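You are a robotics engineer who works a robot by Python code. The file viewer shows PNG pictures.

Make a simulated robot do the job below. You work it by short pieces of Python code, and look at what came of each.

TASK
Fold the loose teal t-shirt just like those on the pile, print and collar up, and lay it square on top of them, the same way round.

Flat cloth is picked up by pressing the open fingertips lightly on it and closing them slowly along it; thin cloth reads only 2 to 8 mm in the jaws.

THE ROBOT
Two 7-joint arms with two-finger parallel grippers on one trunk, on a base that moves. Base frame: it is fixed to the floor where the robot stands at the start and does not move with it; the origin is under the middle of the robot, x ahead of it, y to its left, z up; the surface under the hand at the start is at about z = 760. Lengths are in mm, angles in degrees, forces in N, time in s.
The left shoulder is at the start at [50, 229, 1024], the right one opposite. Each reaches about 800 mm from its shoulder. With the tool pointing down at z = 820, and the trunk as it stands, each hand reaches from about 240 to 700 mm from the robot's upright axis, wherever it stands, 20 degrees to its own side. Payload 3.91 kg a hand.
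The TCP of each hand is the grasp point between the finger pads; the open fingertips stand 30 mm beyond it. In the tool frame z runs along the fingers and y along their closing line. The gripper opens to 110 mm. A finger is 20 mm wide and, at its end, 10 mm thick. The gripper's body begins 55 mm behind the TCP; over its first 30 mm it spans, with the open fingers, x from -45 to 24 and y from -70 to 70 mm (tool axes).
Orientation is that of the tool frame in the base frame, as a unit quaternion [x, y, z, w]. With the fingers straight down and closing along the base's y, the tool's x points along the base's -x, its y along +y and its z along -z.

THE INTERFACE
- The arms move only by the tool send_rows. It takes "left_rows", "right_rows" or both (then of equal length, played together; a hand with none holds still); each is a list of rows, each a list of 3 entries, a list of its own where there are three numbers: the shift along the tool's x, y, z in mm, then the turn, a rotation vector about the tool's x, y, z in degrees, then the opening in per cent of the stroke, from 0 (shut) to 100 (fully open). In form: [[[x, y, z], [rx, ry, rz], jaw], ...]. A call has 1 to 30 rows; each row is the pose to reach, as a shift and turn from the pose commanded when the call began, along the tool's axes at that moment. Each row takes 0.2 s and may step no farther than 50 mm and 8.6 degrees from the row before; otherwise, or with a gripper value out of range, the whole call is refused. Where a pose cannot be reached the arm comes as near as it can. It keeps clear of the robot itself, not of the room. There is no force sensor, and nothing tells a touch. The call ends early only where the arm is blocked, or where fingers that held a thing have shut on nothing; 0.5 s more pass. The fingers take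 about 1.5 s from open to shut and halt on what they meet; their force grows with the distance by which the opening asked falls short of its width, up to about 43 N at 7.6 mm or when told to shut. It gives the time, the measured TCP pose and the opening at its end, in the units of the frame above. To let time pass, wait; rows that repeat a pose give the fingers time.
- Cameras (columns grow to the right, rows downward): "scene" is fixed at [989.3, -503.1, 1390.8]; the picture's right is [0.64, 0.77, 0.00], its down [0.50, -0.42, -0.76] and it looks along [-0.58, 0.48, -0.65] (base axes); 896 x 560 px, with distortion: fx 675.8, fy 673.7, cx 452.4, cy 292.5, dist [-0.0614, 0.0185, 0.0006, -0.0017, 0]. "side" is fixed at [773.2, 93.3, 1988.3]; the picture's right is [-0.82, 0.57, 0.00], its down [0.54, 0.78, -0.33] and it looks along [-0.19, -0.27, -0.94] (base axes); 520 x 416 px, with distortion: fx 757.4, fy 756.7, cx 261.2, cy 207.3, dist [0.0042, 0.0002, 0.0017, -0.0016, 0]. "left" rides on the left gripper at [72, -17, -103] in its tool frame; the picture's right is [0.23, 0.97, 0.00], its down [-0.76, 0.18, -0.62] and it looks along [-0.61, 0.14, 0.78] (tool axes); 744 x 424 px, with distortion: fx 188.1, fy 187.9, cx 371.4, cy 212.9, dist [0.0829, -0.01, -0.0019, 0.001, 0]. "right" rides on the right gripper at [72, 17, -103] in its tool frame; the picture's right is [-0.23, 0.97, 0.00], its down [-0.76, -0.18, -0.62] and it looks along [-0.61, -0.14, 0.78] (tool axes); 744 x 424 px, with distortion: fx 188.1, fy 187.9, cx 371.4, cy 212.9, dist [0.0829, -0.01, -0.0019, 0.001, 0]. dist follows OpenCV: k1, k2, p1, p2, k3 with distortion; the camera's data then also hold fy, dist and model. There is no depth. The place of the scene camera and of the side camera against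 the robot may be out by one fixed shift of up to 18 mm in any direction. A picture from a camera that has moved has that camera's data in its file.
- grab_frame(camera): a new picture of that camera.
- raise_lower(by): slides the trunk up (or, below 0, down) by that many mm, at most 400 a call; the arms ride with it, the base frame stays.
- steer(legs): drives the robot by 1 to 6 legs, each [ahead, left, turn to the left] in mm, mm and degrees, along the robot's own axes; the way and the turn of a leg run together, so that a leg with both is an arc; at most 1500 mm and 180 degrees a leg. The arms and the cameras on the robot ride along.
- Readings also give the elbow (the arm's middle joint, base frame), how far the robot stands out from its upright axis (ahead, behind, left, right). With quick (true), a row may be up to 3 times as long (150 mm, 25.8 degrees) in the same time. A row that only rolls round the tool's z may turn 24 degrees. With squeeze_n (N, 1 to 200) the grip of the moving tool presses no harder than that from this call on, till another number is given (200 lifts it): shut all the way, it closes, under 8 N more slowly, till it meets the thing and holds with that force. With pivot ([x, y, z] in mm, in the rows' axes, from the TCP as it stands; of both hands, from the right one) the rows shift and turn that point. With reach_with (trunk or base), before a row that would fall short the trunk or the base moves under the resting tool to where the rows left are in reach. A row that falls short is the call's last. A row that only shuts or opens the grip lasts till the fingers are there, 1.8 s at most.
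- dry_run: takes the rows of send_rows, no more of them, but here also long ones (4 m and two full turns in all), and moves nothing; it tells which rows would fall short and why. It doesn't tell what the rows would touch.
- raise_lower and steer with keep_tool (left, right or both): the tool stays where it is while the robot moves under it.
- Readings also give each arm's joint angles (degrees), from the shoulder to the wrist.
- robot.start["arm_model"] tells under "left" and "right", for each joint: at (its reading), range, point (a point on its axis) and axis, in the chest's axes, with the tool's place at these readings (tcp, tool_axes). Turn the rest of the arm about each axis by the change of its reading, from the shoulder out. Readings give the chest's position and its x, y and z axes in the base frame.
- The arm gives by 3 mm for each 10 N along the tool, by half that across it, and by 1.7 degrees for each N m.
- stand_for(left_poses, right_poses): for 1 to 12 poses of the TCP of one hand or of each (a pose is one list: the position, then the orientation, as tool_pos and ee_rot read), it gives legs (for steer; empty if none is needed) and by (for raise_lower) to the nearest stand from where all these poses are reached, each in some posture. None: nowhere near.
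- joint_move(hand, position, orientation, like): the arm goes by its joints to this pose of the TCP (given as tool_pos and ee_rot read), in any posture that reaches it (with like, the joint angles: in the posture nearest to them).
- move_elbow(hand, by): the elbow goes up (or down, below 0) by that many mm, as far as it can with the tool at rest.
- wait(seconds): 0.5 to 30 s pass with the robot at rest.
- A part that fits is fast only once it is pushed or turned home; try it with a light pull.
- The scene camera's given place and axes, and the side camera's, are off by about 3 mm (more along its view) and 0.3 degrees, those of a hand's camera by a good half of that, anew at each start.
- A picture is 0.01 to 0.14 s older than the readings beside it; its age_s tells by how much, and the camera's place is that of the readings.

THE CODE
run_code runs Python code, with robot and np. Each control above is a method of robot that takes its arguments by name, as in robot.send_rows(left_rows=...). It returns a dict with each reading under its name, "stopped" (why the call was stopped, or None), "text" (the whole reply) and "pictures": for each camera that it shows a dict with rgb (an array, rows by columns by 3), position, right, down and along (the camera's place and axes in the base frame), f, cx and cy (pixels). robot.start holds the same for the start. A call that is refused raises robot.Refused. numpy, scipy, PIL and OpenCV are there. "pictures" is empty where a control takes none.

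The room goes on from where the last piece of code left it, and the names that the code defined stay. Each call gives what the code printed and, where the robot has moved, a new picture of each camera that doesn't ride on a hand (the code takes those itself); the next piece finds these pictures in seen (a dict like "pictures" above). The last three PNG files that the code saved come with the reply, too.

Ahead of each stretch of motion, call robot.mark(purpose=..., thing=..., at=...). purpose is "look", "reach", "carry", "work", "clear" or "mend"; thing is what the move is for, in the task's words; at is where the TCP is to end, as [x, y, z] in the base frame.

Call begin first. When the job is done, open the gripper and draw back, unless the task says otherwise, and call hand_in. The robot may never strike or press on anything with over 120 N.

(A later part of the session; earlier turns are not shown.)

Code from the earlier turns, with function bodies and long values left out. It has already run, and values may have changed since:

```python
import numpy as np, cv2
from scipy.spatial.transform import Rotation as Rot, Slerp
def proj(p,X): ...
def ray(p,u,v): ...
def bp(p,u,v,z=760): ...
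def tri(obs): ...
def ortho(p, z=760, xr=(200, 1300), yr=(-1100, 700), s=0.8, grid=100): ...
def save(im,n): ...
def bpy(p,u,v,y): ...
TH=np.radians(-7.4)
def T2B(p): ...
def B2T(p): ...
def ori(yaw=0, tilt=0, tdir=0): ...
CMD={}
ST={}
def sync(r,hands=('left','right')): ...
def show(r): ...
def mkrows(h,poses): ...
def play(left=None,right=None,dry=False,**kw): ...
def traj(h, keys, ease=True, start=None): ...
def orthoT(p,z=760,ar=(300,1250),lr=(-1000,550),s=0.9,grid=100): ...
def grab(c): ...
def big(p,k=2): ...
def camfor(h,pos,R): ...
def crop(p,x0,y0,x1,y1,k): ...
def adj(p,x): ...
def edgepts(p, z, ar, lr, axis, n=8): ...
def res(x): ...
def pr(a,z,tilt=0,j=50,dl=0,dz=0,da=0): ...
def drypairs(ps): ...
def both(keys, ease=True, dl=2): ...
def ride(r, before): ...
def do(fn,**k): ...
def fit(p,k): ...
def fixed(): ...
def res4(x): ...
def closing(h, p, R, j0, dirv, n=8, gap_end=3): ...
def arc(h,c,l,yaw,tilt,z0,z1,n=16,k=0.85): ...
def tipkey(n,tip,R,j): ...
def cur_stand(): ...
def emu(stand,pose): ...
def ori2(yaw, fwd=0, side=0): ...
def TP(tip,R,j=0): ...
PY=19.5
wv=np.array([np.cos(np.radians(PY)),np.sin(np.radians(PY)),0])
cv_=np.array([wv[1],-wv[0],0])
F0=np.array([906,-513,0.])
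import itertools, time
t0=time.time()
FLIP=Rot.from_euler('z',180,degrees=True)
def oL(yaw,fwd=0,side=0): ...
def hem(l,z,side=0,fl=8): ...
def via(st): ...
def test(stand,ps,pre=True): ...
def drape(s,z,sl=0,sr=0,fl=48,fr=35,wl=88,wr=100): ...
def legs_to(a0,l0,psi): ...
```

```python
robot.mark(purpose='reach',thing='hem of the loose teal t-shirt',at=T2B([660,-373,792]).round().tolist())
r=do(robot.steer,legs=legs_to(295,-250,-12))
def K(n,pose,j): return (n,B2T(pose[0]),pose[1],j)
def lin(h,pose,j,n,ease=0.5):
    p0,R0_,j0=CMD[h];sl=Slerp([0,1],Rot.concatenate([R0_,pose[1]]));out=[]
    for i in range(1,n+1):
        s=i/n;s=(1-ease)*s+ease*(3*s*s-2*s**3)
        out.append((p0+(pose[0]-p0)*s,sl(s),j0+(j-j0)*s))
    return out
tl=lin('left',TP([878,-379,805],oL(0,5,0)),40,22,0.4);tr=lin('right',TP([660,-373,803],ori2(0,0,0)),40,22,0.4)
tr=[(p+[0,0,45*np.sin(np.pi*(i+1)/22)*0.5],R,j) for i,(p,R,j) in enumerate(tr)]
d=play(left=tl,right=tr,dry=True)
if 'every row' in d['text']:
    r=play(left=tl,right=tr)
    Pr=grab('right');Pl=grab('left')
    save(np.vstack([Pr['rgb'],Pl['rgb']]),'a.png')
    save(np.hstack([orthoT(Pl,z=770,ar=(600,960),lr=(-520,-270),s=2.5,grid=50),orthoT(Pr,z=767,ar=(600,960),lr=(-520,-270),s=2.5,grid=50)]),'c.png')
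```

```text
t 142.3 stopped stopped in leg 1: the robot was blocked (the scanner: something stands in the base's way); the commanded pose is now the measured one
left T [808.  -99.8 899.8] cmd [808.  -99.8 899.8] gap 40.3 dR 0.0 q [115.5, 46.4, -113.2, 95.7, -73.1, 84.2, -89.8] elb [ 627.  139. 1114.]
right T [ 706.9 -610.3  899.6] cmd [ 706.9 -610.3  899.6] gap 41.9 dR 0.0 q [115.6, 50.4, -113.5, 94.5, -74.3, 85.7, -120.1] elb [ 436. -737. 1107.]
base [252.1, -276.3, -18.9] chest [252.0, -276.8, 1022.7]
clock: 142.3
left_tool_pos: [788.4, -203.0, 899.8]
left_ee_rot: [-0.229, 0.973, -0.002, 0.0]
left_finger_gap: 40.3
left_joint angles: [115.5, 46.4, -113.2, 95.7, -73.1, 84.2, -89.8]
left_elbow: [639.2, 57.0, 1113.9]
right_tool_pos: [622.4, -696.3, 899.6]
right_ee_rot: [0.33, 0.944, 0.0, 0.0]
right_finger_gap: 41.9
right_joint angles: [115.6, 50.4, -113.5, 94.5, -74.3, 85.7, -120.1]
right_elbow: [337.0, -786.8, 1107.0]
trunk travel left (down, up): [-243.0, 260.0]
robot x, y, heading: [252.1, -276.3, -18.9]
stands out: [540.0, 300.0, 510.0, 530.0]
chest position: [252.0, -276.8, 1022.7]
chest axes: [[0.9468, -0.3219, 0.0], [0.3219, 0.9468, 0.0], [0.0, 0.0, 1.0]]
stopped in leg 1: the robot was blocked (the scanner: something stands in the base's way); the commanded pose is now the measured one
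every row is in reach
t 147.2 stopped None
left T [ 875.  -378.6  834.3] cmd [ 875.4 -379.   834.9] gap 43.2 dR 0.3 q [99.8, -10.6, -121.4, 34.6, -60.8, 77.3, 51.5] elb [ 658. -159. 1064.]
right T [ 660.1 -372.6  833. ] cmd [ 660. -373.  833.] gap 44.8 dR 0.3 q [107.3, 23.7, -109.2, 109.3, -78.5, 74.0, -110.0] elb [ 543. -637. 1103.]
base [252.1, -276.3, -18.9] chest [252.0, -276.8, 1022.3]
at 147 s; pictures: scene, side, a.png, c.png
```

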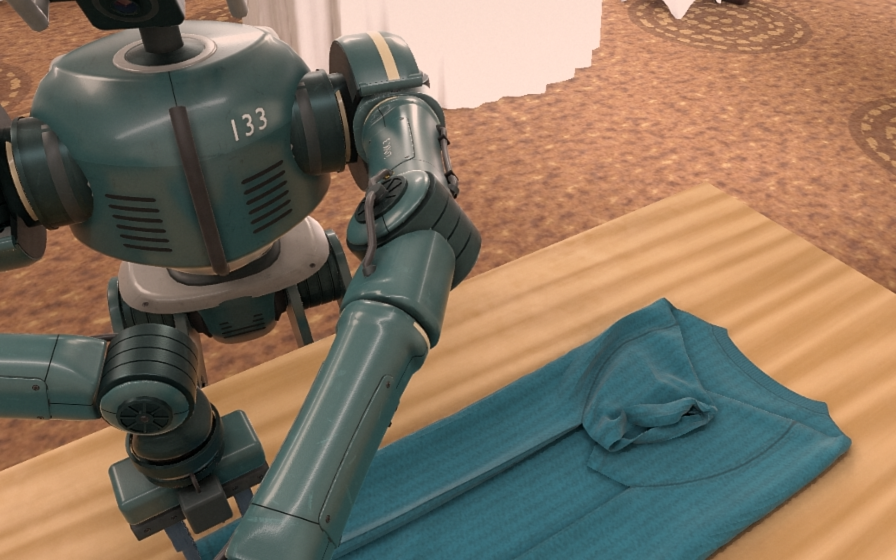

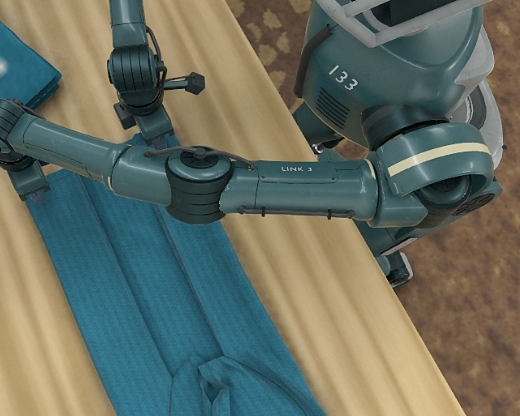

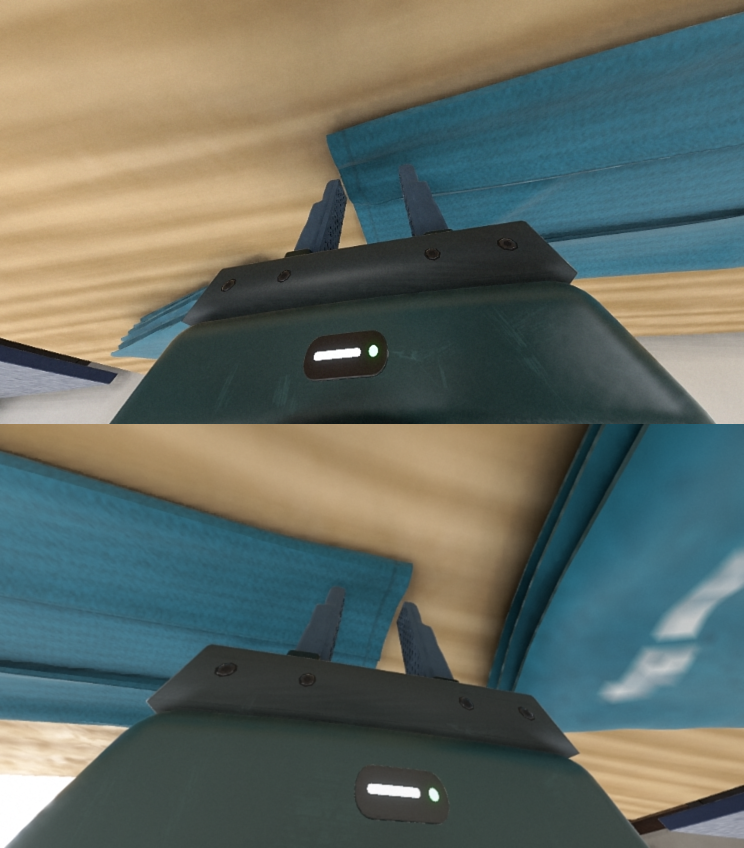

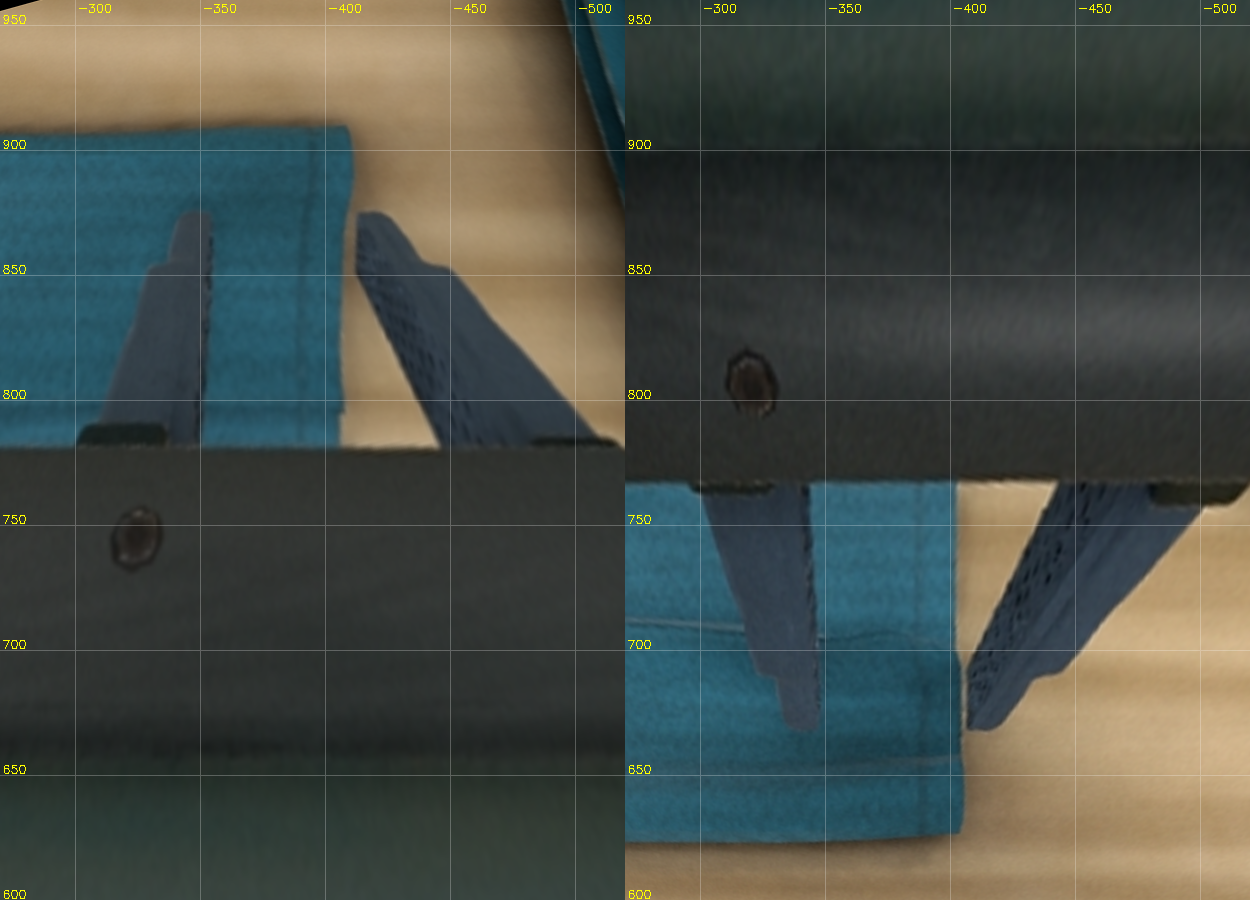

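```python
import inspect
a,b=fixed()
save(big(a,1.6),'s.png')
save(np.hstack([orthoT(a,765,(500,1100),(-600,400),0.8),orthoT(b,765,(500,1100),(-600,400),0.8)]),'o.png')
pl=grab('left');pr=grab('right')
save(np.vstack([big(pl,1.6),big(pr,1.6)]),'h.png')
print(ST)
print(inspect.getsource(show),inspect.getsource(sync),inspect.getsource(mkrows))
```

```text
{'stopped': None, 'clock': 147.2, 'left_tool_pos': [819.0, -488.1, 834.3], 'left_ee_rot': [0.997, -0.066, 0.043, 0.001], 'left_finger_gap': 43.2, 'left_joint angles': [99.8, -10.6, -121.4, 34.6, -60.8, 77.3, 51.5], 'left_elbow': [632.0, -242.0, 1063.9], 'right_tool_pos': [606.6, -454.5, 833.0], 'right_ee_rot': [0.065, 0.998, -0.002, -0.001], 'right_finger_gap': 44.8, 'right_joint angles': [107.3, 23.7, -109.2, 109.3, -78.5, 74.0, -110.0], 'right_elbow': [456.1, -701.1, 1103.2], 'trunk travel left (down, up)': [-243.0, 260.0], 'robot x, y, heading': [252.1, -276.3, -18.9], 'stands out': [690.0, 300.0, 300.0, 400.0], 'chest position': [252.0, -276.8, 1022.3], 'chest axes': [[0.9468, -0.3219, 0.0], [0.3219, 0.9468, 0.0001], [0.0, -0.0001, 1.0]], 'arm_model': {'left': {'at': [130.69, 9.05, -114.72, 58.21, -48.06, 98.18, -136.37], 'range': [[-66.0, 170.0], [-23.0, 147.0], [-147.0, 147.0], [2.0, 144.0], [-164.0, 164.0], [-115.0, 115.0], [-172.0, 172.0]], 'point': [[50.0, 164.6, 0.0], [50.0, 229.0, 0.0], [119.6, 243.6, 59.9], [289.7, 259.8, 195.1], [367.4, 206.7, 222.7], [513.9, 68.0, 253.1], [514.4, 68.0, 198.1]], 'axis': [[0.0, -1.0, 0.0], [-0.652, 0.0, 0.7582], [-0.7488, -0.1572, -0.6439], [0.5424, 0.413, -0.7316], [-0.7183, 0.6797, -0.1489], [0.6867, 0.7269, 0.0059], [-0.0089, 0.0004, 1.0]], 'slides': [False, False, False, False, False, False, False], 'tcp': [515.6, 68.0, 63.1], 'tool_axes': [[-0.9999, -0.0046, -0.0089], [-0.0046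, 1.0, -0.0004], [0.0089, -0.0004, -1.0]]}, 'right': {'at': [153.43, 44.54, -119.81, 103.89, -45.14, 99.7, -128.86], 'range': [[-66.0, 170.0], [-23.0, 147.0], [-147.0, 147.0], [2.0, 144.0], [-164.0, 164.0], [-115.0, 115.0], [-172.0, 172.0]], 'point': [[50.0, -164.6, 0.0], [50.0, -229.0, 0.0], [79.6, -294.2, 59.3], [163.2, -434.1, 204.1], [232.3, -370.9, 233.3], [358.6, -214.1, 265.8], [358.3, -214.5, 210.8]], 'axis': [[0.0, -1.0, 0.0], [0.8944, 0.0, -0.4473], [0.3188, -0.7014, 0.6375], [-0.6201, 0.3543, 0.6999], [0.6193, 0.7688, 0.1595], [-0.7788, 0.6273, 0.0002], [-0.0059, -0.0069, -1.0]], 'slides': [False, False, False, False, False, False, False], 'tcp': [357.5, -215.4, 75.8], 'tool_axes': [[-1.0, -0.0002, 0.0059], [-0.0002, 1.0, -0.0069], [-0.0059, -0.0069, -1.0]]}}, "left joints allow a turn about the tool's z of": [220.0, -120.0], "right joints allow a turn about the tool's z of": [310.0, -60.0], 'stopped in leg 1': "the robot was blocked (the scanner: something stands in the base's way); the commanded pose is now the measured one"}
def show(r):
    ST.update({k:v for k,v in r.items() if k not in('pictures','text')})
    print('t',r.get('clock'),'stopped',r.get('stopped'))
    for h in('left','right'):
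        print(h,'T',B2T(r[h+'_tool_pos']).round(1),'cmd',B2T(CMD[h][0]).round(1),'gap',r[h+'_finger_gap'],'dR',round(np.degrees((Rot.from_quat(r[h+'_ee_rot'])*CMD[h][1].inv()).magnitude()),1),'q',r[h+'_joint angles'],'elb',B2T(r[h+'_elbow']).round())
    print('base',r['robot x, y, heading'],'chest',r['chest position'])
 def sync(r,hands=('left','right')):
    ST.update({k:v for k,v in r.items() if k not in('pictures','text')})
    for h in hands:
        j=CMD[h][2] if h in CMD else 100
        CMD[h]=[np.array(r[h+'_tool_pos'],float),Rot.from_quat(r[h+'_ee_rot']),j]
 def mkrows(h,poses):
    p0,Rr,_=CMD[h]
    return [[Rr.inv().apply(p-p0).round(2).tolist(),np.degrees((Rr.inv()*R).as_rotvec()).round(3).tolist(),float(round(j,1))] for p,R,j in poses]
at 147 s; pictures: s.png, o.png, h.png
```

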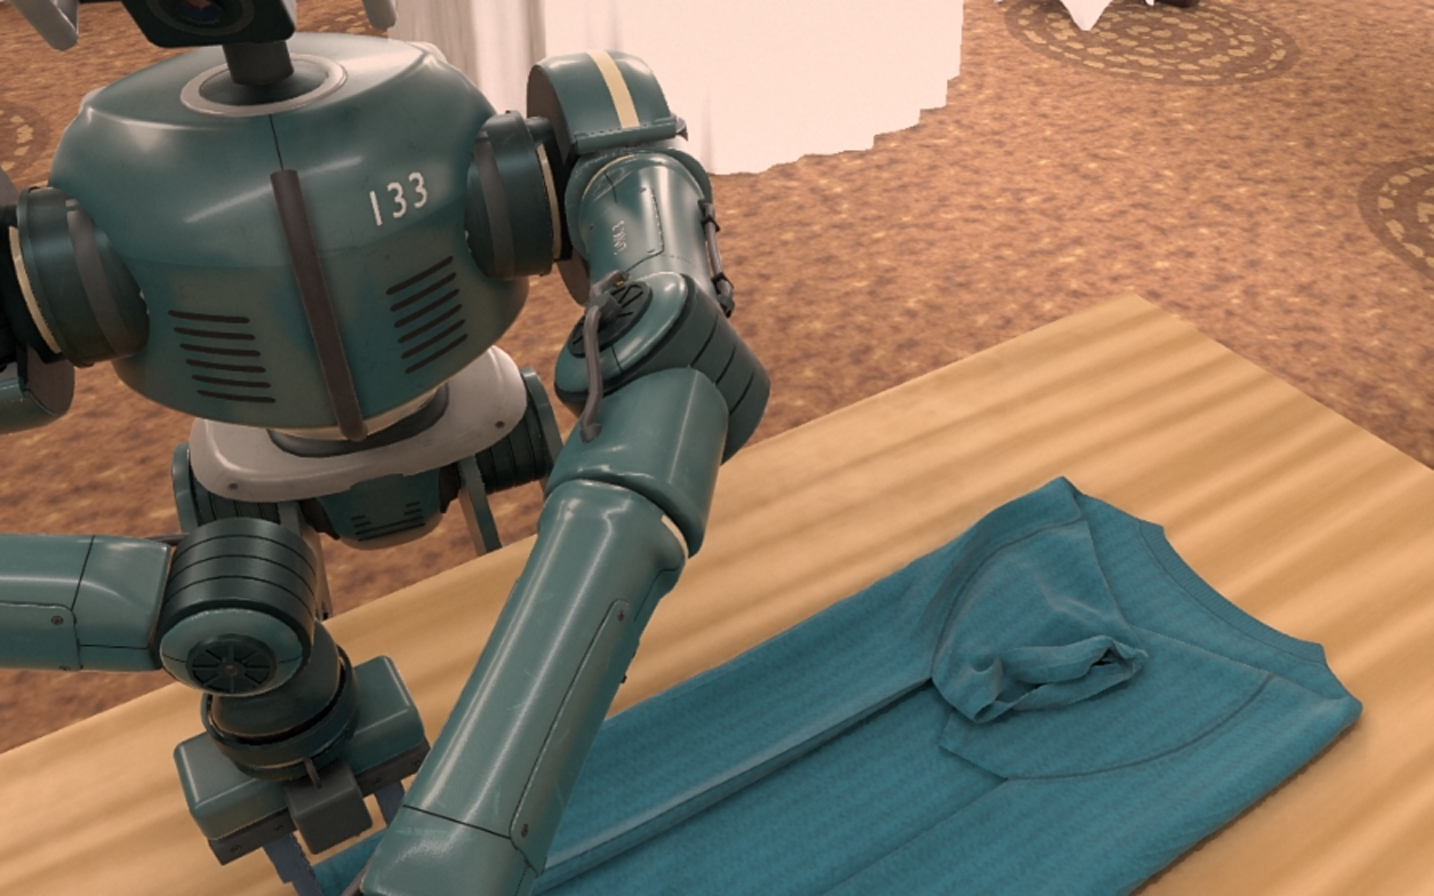

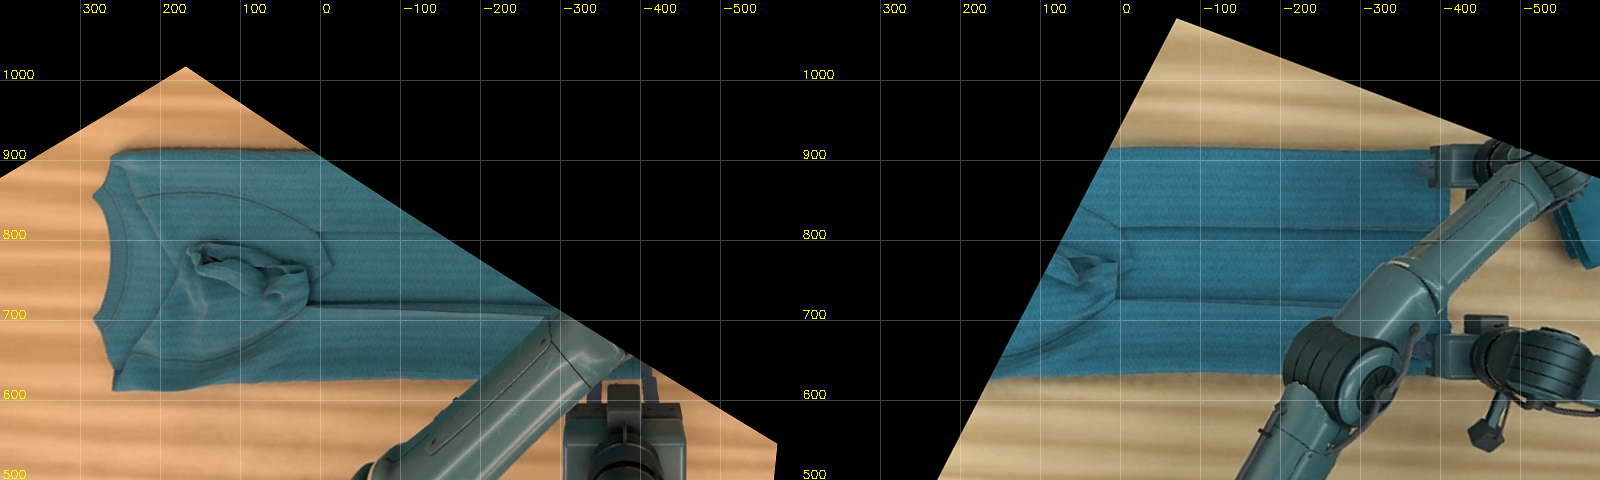

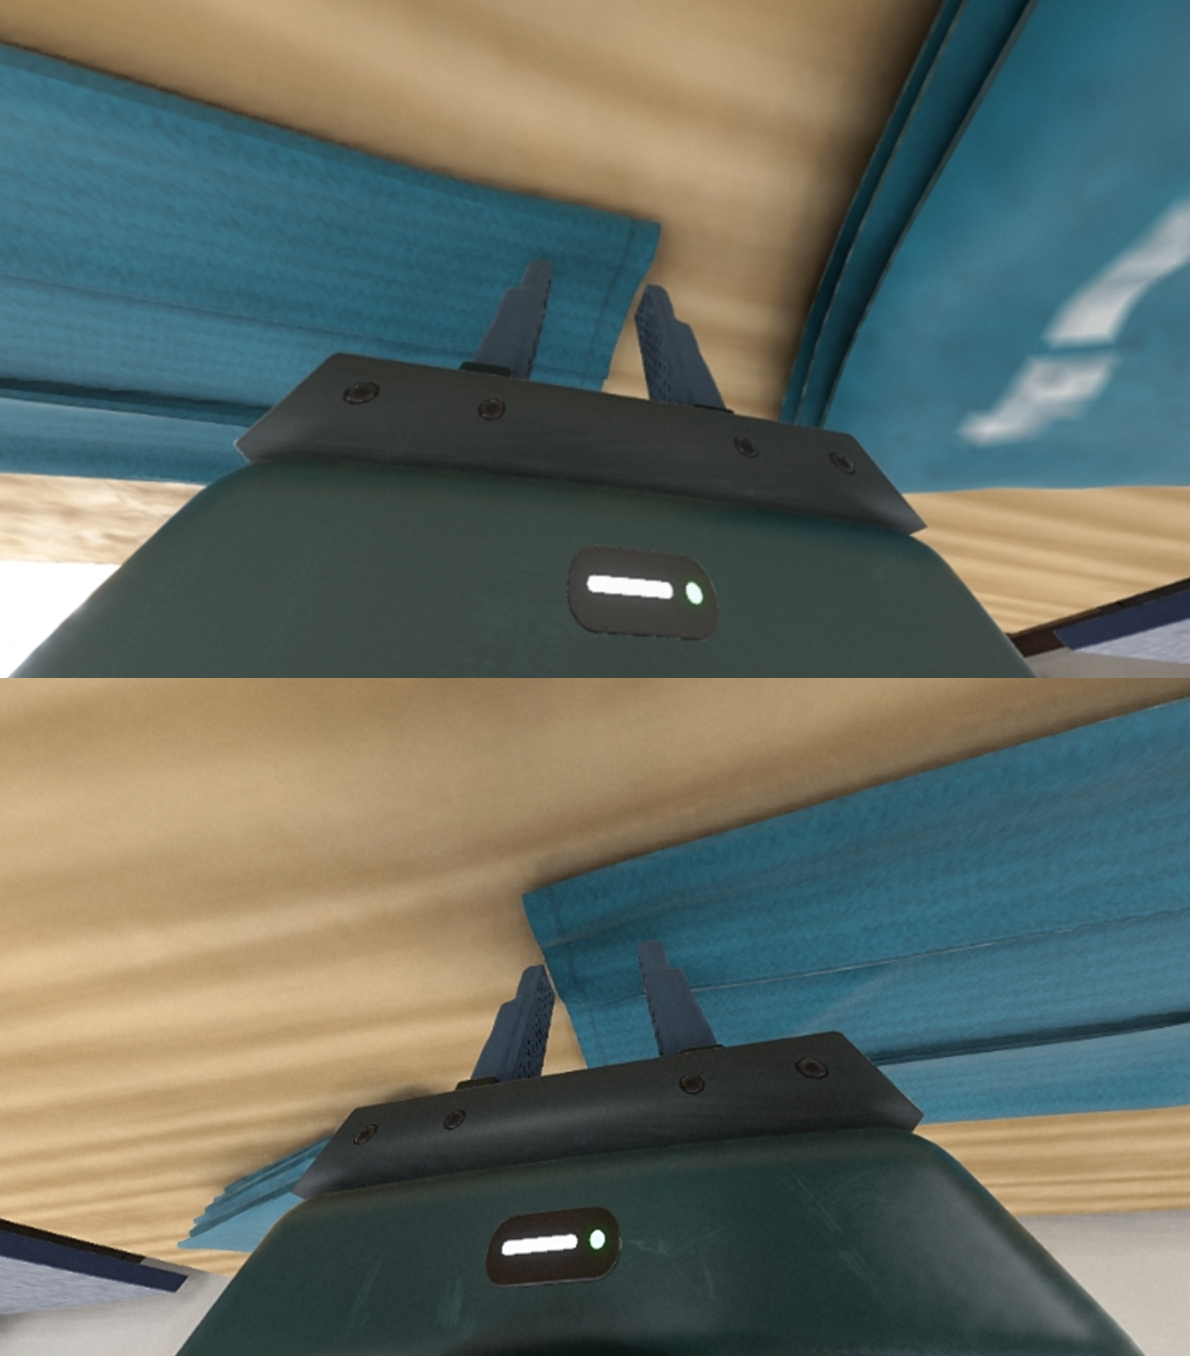

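```python
RL=CMD['left'][1];RR=CMD['right'][1]
pL=B2T(CMD['left'][0]).copy();pR=B2T(CMD['right'][0]).copy()
pL[2]=793.3;pR[2]=788.6
robot.mark(purpose='reach',thing='hem of the loose teal t-shirt',at=T2B(pR).round().tolist())
L=lin('left',(T2B(pL),RL),40,5,1.0);R_=lin('right',(T2B(pR),RR),40,5,1.0)
L+=closing('left',pL,RL,40,[0,1,0],8);R_+=closing('right',pR,RR,40,[0,1,0],8)
L+=[L[-1]];R_+=[R_[-1]]
r=play(L,R_)
pl=grab('left');pr=grab('right')
save(np.vstack([crop(pl,222,60,522,260,3.5),crop(pr,222,60,522,260,3.5)]),'h.png')
```

```text
t 150.1 stopped None
left T [ 875.3 -360.9  799.5] cmd [ 875.4 -358.5  793.3] gap 7.4 dR 0.5 q [98.2, -6.2, -122.7, 42.0, -62.9, 71.5, 54.3] elb [ 668. -137. 1056.]
right T [ 660.  -353.3  792.3] cmd [ 660.  -352.5  788.6] gap 8.0 dR 0.3 q [103.0, 19.2, -112.0, 107.3, -82.9, 70.0, -106.8] elb [ 560. -617. 1083.]
base [252.1, -276.3, -18.9] chest [250.9, -276.9, 1023.0]
at 150 s; pictures: scene, side, h.png
```

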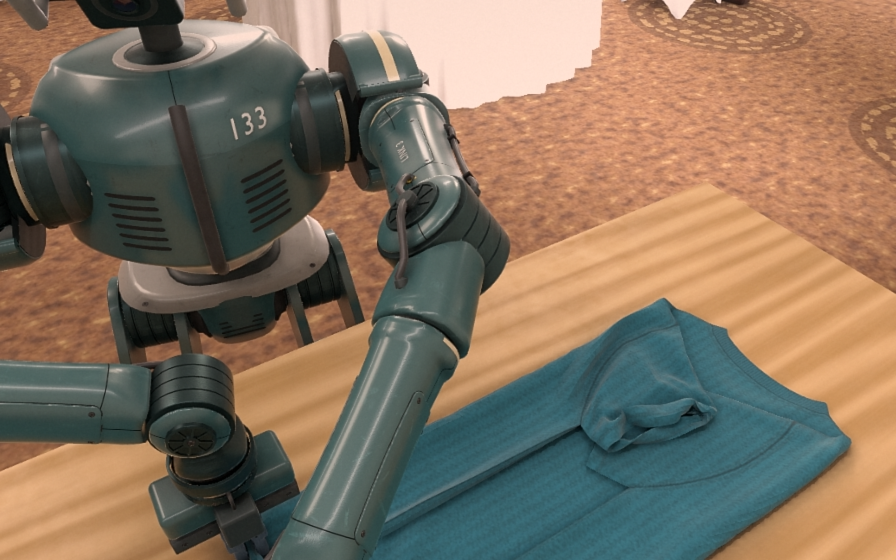

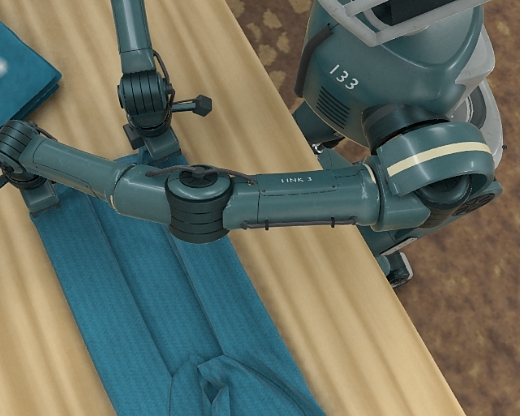

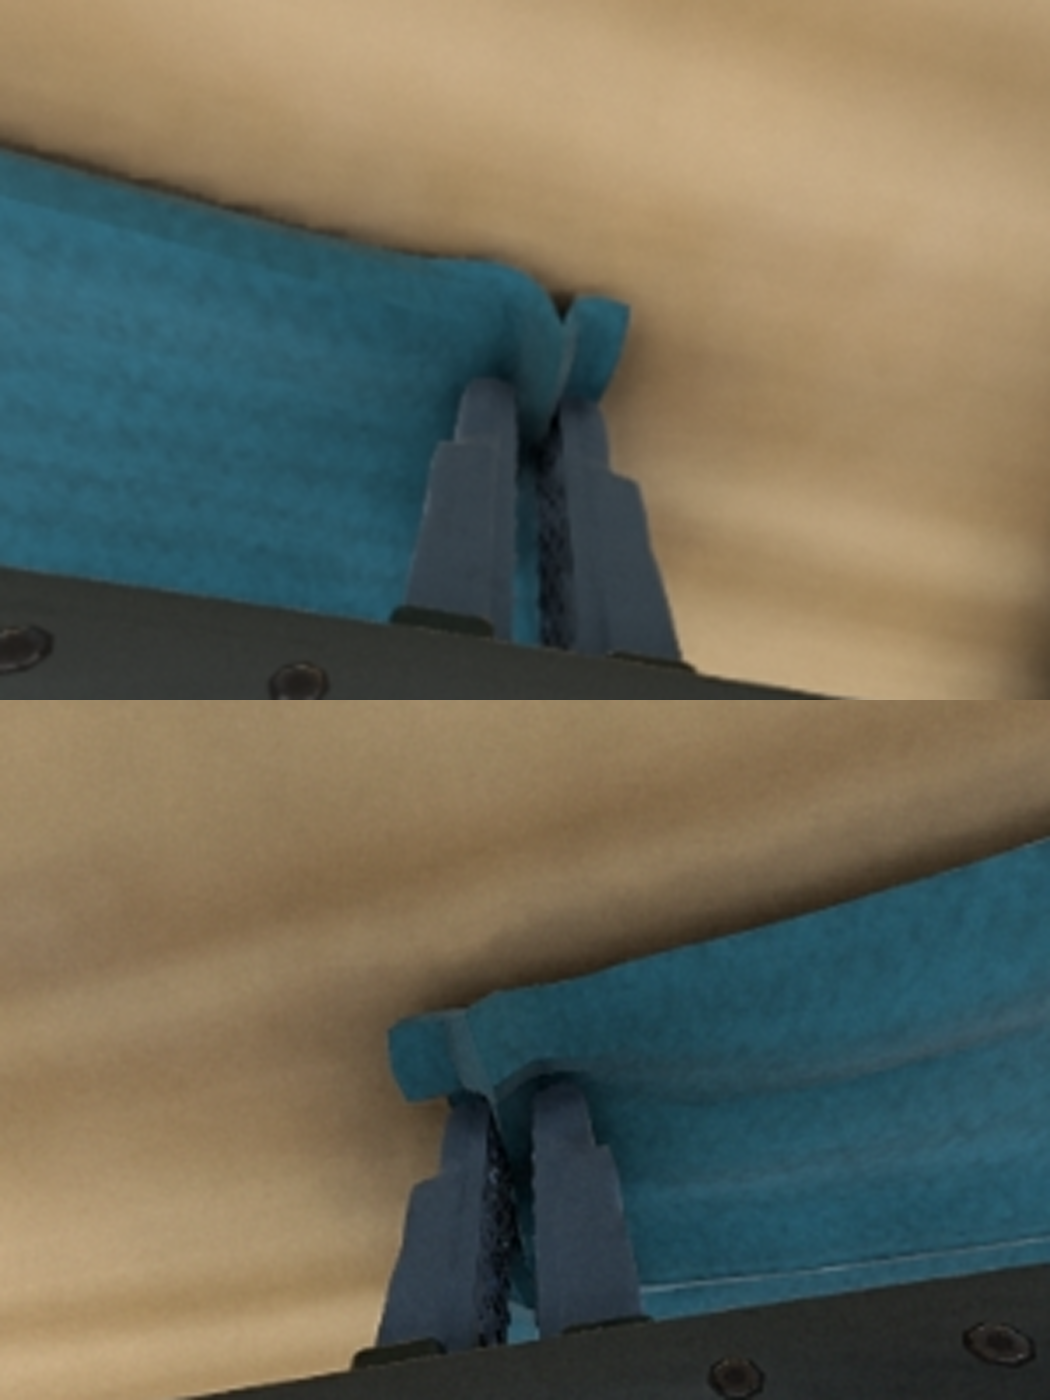

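```python
robot.mark(purpose='work',thing='fold the hem of the t-shirt up to the collar',at=T2B([660,215,815]).round().tolist())
L=traj('left',[tipkey(3,[878,-348,805],RL,0),tipkey(8,[878,-290,895],RL,0)])
R_=traj('right',[tipkey(3,[660,-342,802],RR,0),tipkey(8,[660,-284,892],RR,0)])
r=play(L,R_)
pl=grab('left');pr=grab('right')
save(np.vstack([big(pl,1.6),big(pr,1.6)]),'h.png')
```

```text
left max step 27.9 0.0
right max step 27.8 0.0
t 152.3 stopped None
left T [ 874.7 -290.1  925.4] cmd [ 875.4 -290.   924.9] gap 7.0 dR 0.1 q [114.8, 7.2, -120.7, 57.7, -58.7, 79.4, 53.4] elb [ 664.  -62. 1143.]
right T [ 659.3 -283.5  922.6] cmd [ 660. -284.  922.] gap 7.7 dR 0.3 q [114.0, 9.9, -99.0, 98.8, -66.9, 82.4, -106.1] elb [ 561. -566. 1145.]
base [252.1, -276.3, -18.9] chest [251.9, -276.9, 1022.4]
at 153 s; pictures: scene, side, h.png
```

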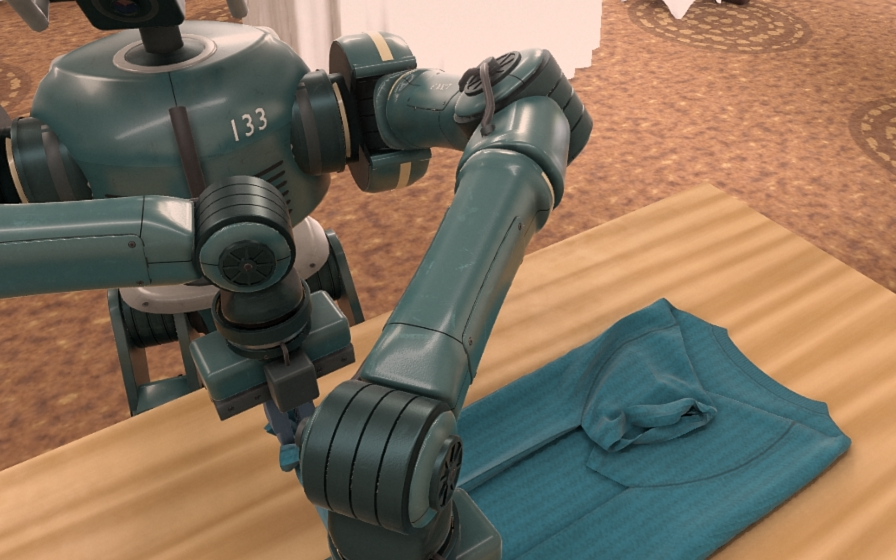

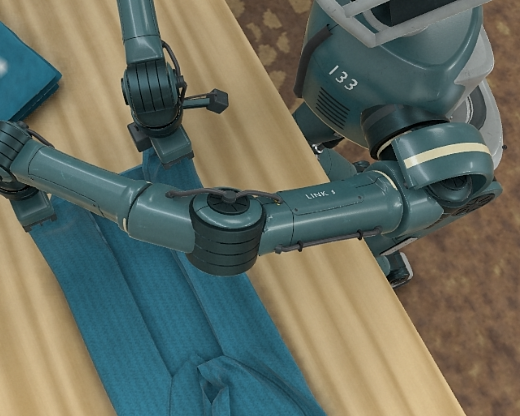

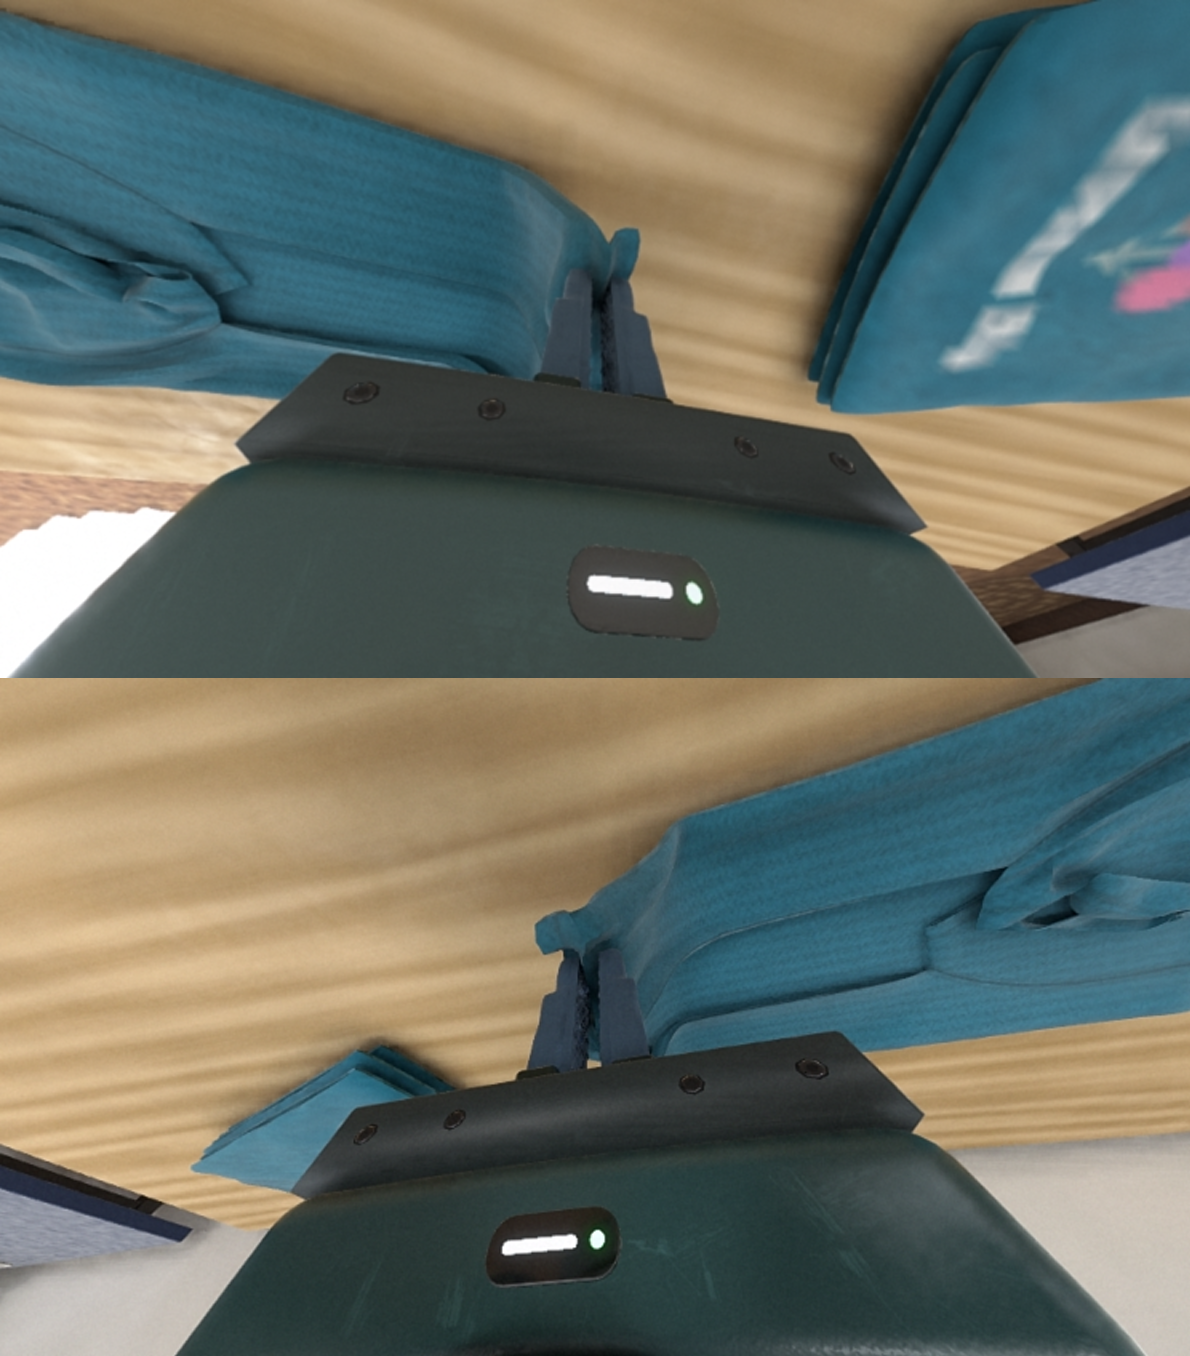

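```python
def hem2(l,z,side=0,fl=5,dl=6,da=0): return TP([878+da,l,z],oL(0,fl,side)),TP([660+da,l+dl,z-3],ori2(0,0,side))
for l0 in (130,150,170,190):
    st=(282,l0,-11.5,0)
    test(st,[hem2(l0-48,895),hem2(170,830,10),hem2(215,785,25),hem2(240,790,25),hem2(240,860,15)],pre=False)
```

```text
(282, 130, -11.5, 0) right hand would fall short: row 3, 4, 5 (row 3: joint 2 at its end (1 is at the shoulder); short by 31.0 mm and 7.0 degrees
(282, 150, -11.5, 0) right hand would fall short: row 3, 4, 5 (row 3: joint 2 at its end (1 is at the shoulder); short by 18.0 mm and 4.0 degrees
(282, 170, -11.5, 0) right hand would fall short: row 3, 4, 5 (row 3: joint 2 at its end (1 is at the shoulder); short by 5.0 mm and 1.0 degrees; the last pose is in reach with the trunk moved by 50.0 mm
(282, 190, -11.5, 0) right hand would fall short: row 4 (row 4: joint 2, 6 at its end (1 is at the shoulder); short by 8.0 mm and 0.0 degrees
at 153 s; pictures: scene, side
```

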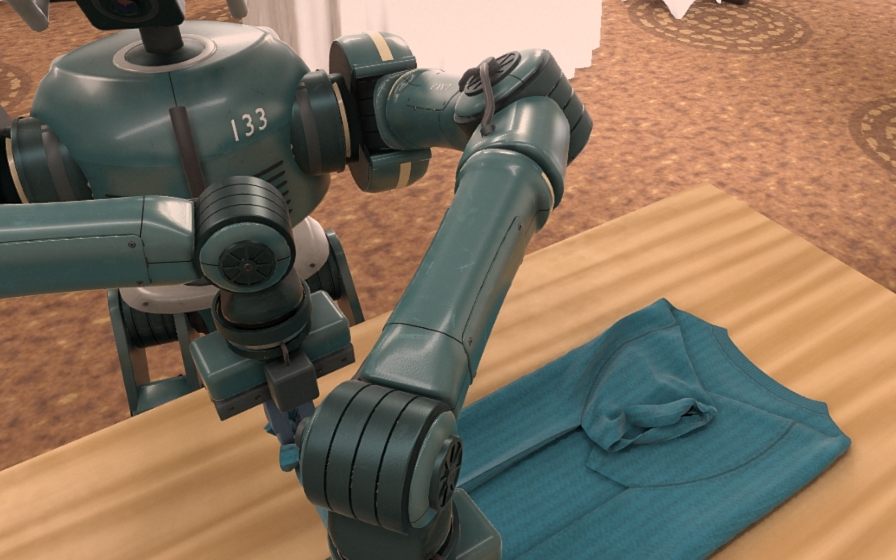

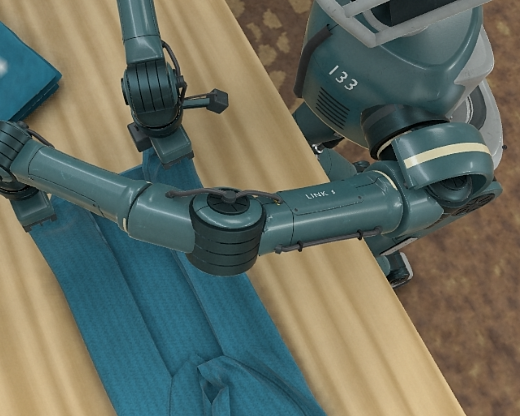

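```python
c,Rc=cur_stand();print(B2T(c),np.degrees(Rc.as_euler('xyz')[2]-TH))
lg=legs_to(283,200,np.degrees(Rc.as_euler('xyz')[2]-TH));print(lg)
r=do(robot.steer,legs=lg)
c,Rc=cur_stand();print(B2T(c),np.degrees(Rc.as_euler('xyz')[2]-TH))
a,b=fixed()
save(np.hstack([orthoT(a,770,(500,1100),(-300,400),1.0),orthoT(b,770,(500,1100),(-300,400),1.0)]),'o.png')
pl=grab('left');pr=grab('right')
save(np.vstack([big(pl,1.6),big(pr,1.6)]),'h.png')
```

```text
[ 285.4654665  -242.15013409 1022.4       ] -11.37738228568069
[[-89.6, 433.0, 0.0]]
t 156.9 stopped None
left T [873.2 142.8 925. ] cmd [873.2 142.8 925. ] gap 7.0 dR 0.0 q [114.7, 7.2, -120.7, 57.6, -58.8, 79.4, 53.4] elb [ 664.  372. 1142.]
right T [657.9 150.6 922. ] cmd [657.9 150.6 922. ] gap 7.7 dR 0.0 q [113.9, 9.9, -99.0, 98.8, -67.0, 82.3, -106.2] elb [ 557. -131. 1145.]
base [309.7, 154.9, -19.3] chest [307.2, 157.3, 1022.3]
[ 284.38183374  195.55588111 1022.3       ] -11.826772144519582
at 158 s; pictures: scene, side, o.png, h.png
```

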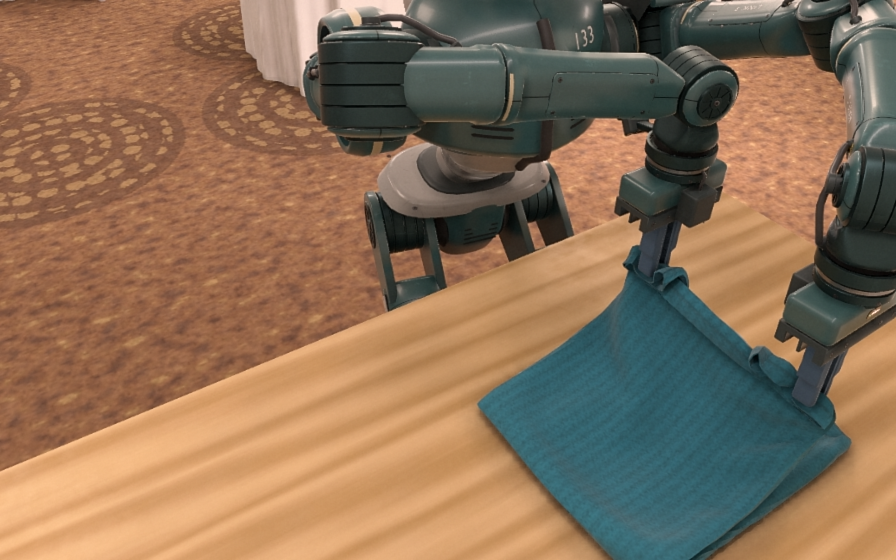

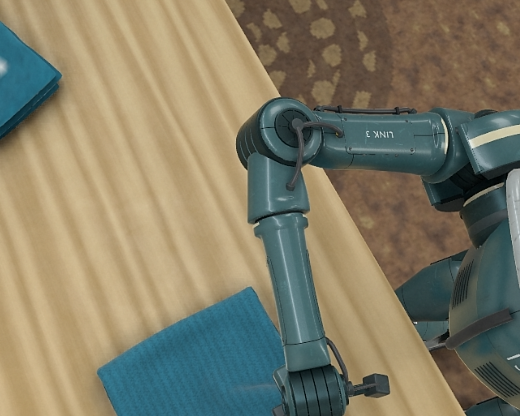

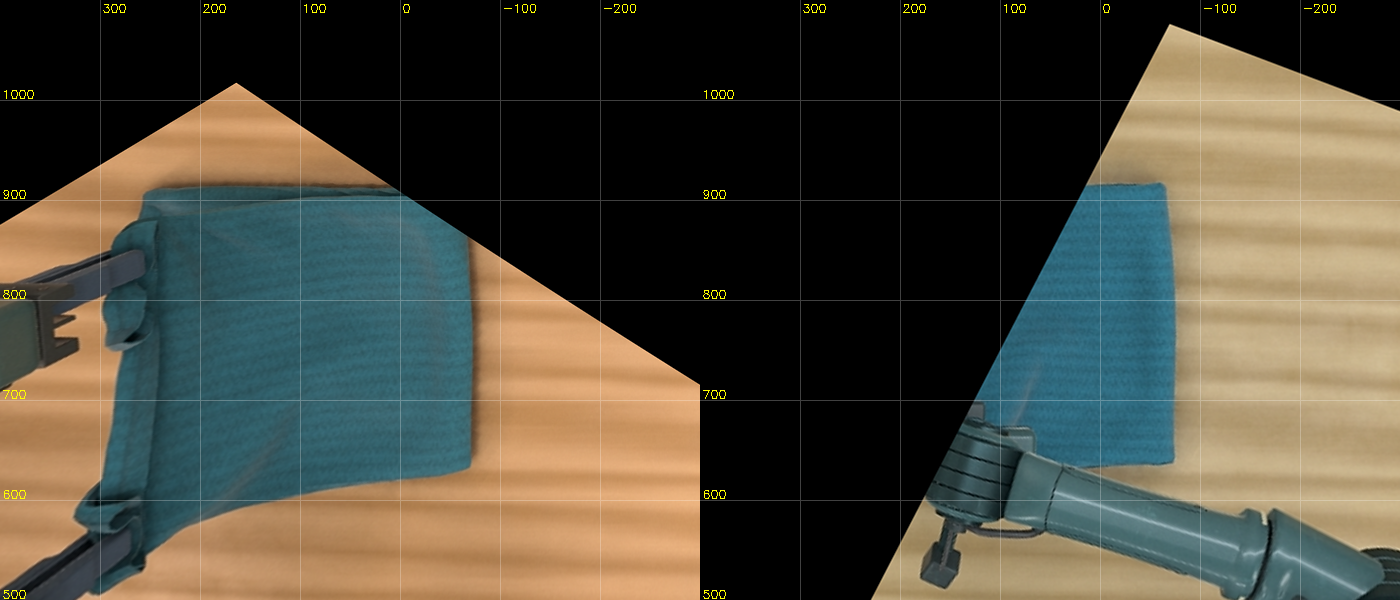

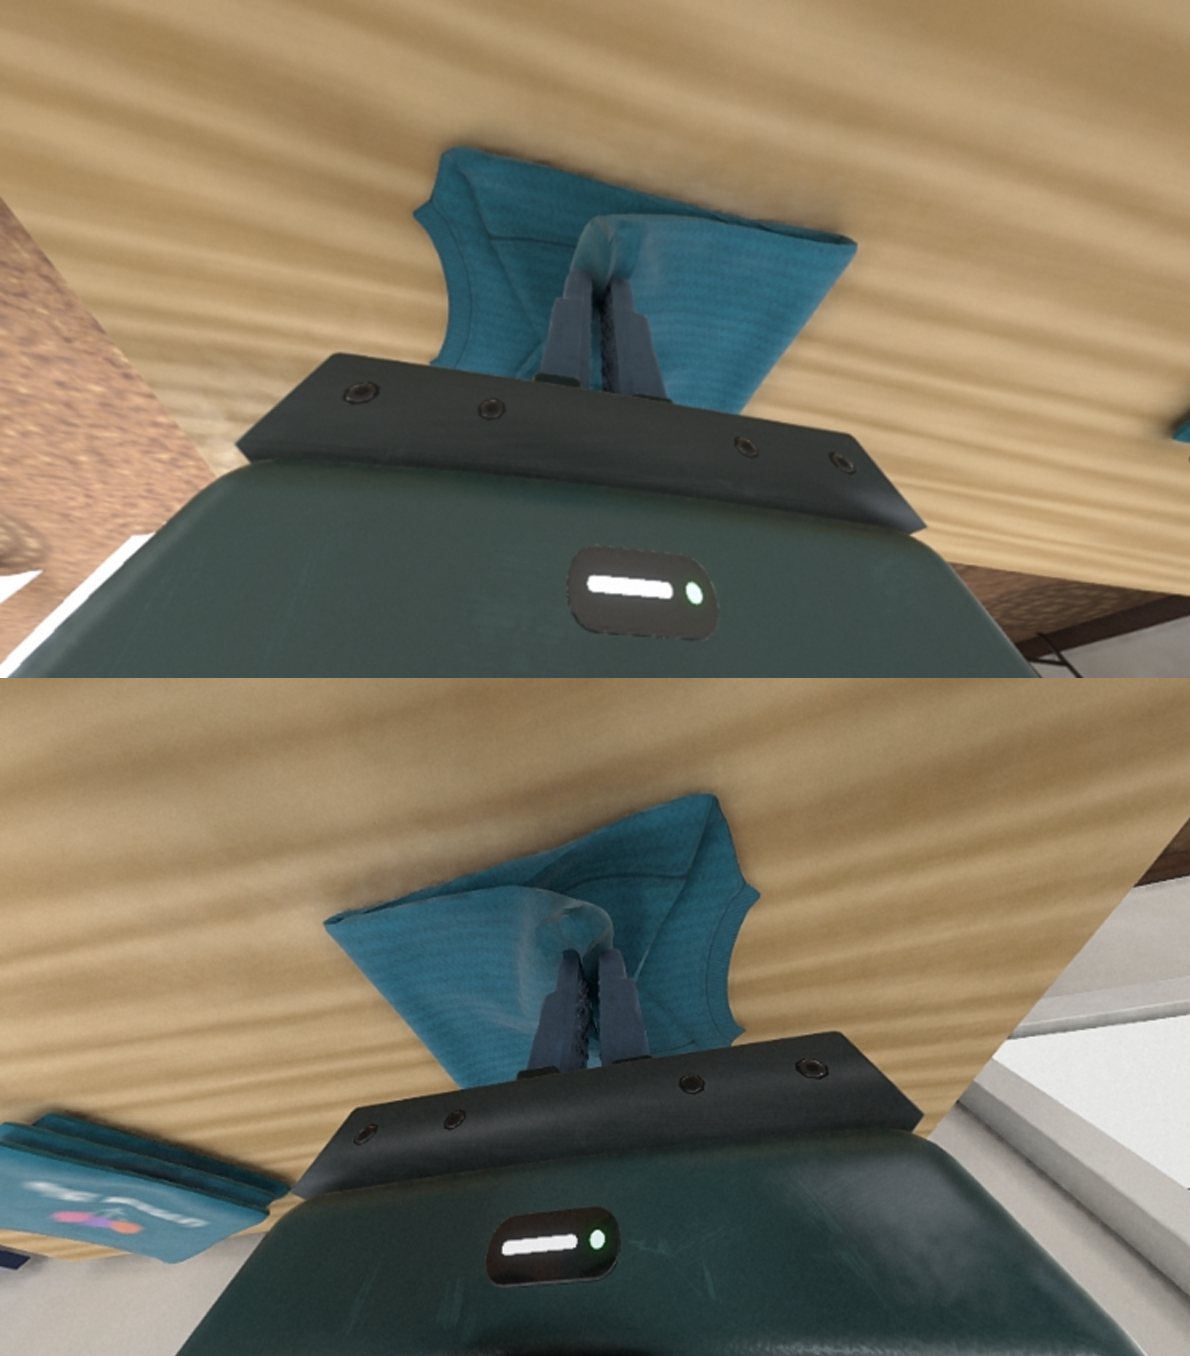

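```python
save(crop(a,590,200,890,480,4),'c.png')
L=traj('left',[K(4,hem2(185,838,10)[0],0),K(8,hem2(212,786,24)[0],0)])
R_=traj('right',[K(4,hem2(185,838,10)[1],0),K(8,hem2(212,786,24)[1],0)])
d=play(L,R_,dry=True)
test((284.4,195.6,-11.8,0),[hem2(185,838,10),hem2(212,786,24),hem2(232,792,24),hem2(240,850,10)],pre=False)
```

```text
left max step 24.6 4.6
right max step 24.2 4.6
every row is in reach
(284.4, 195.6, -11.8, 0) every row is in reach
at 158 s; pictures: scene, side, c.png
```

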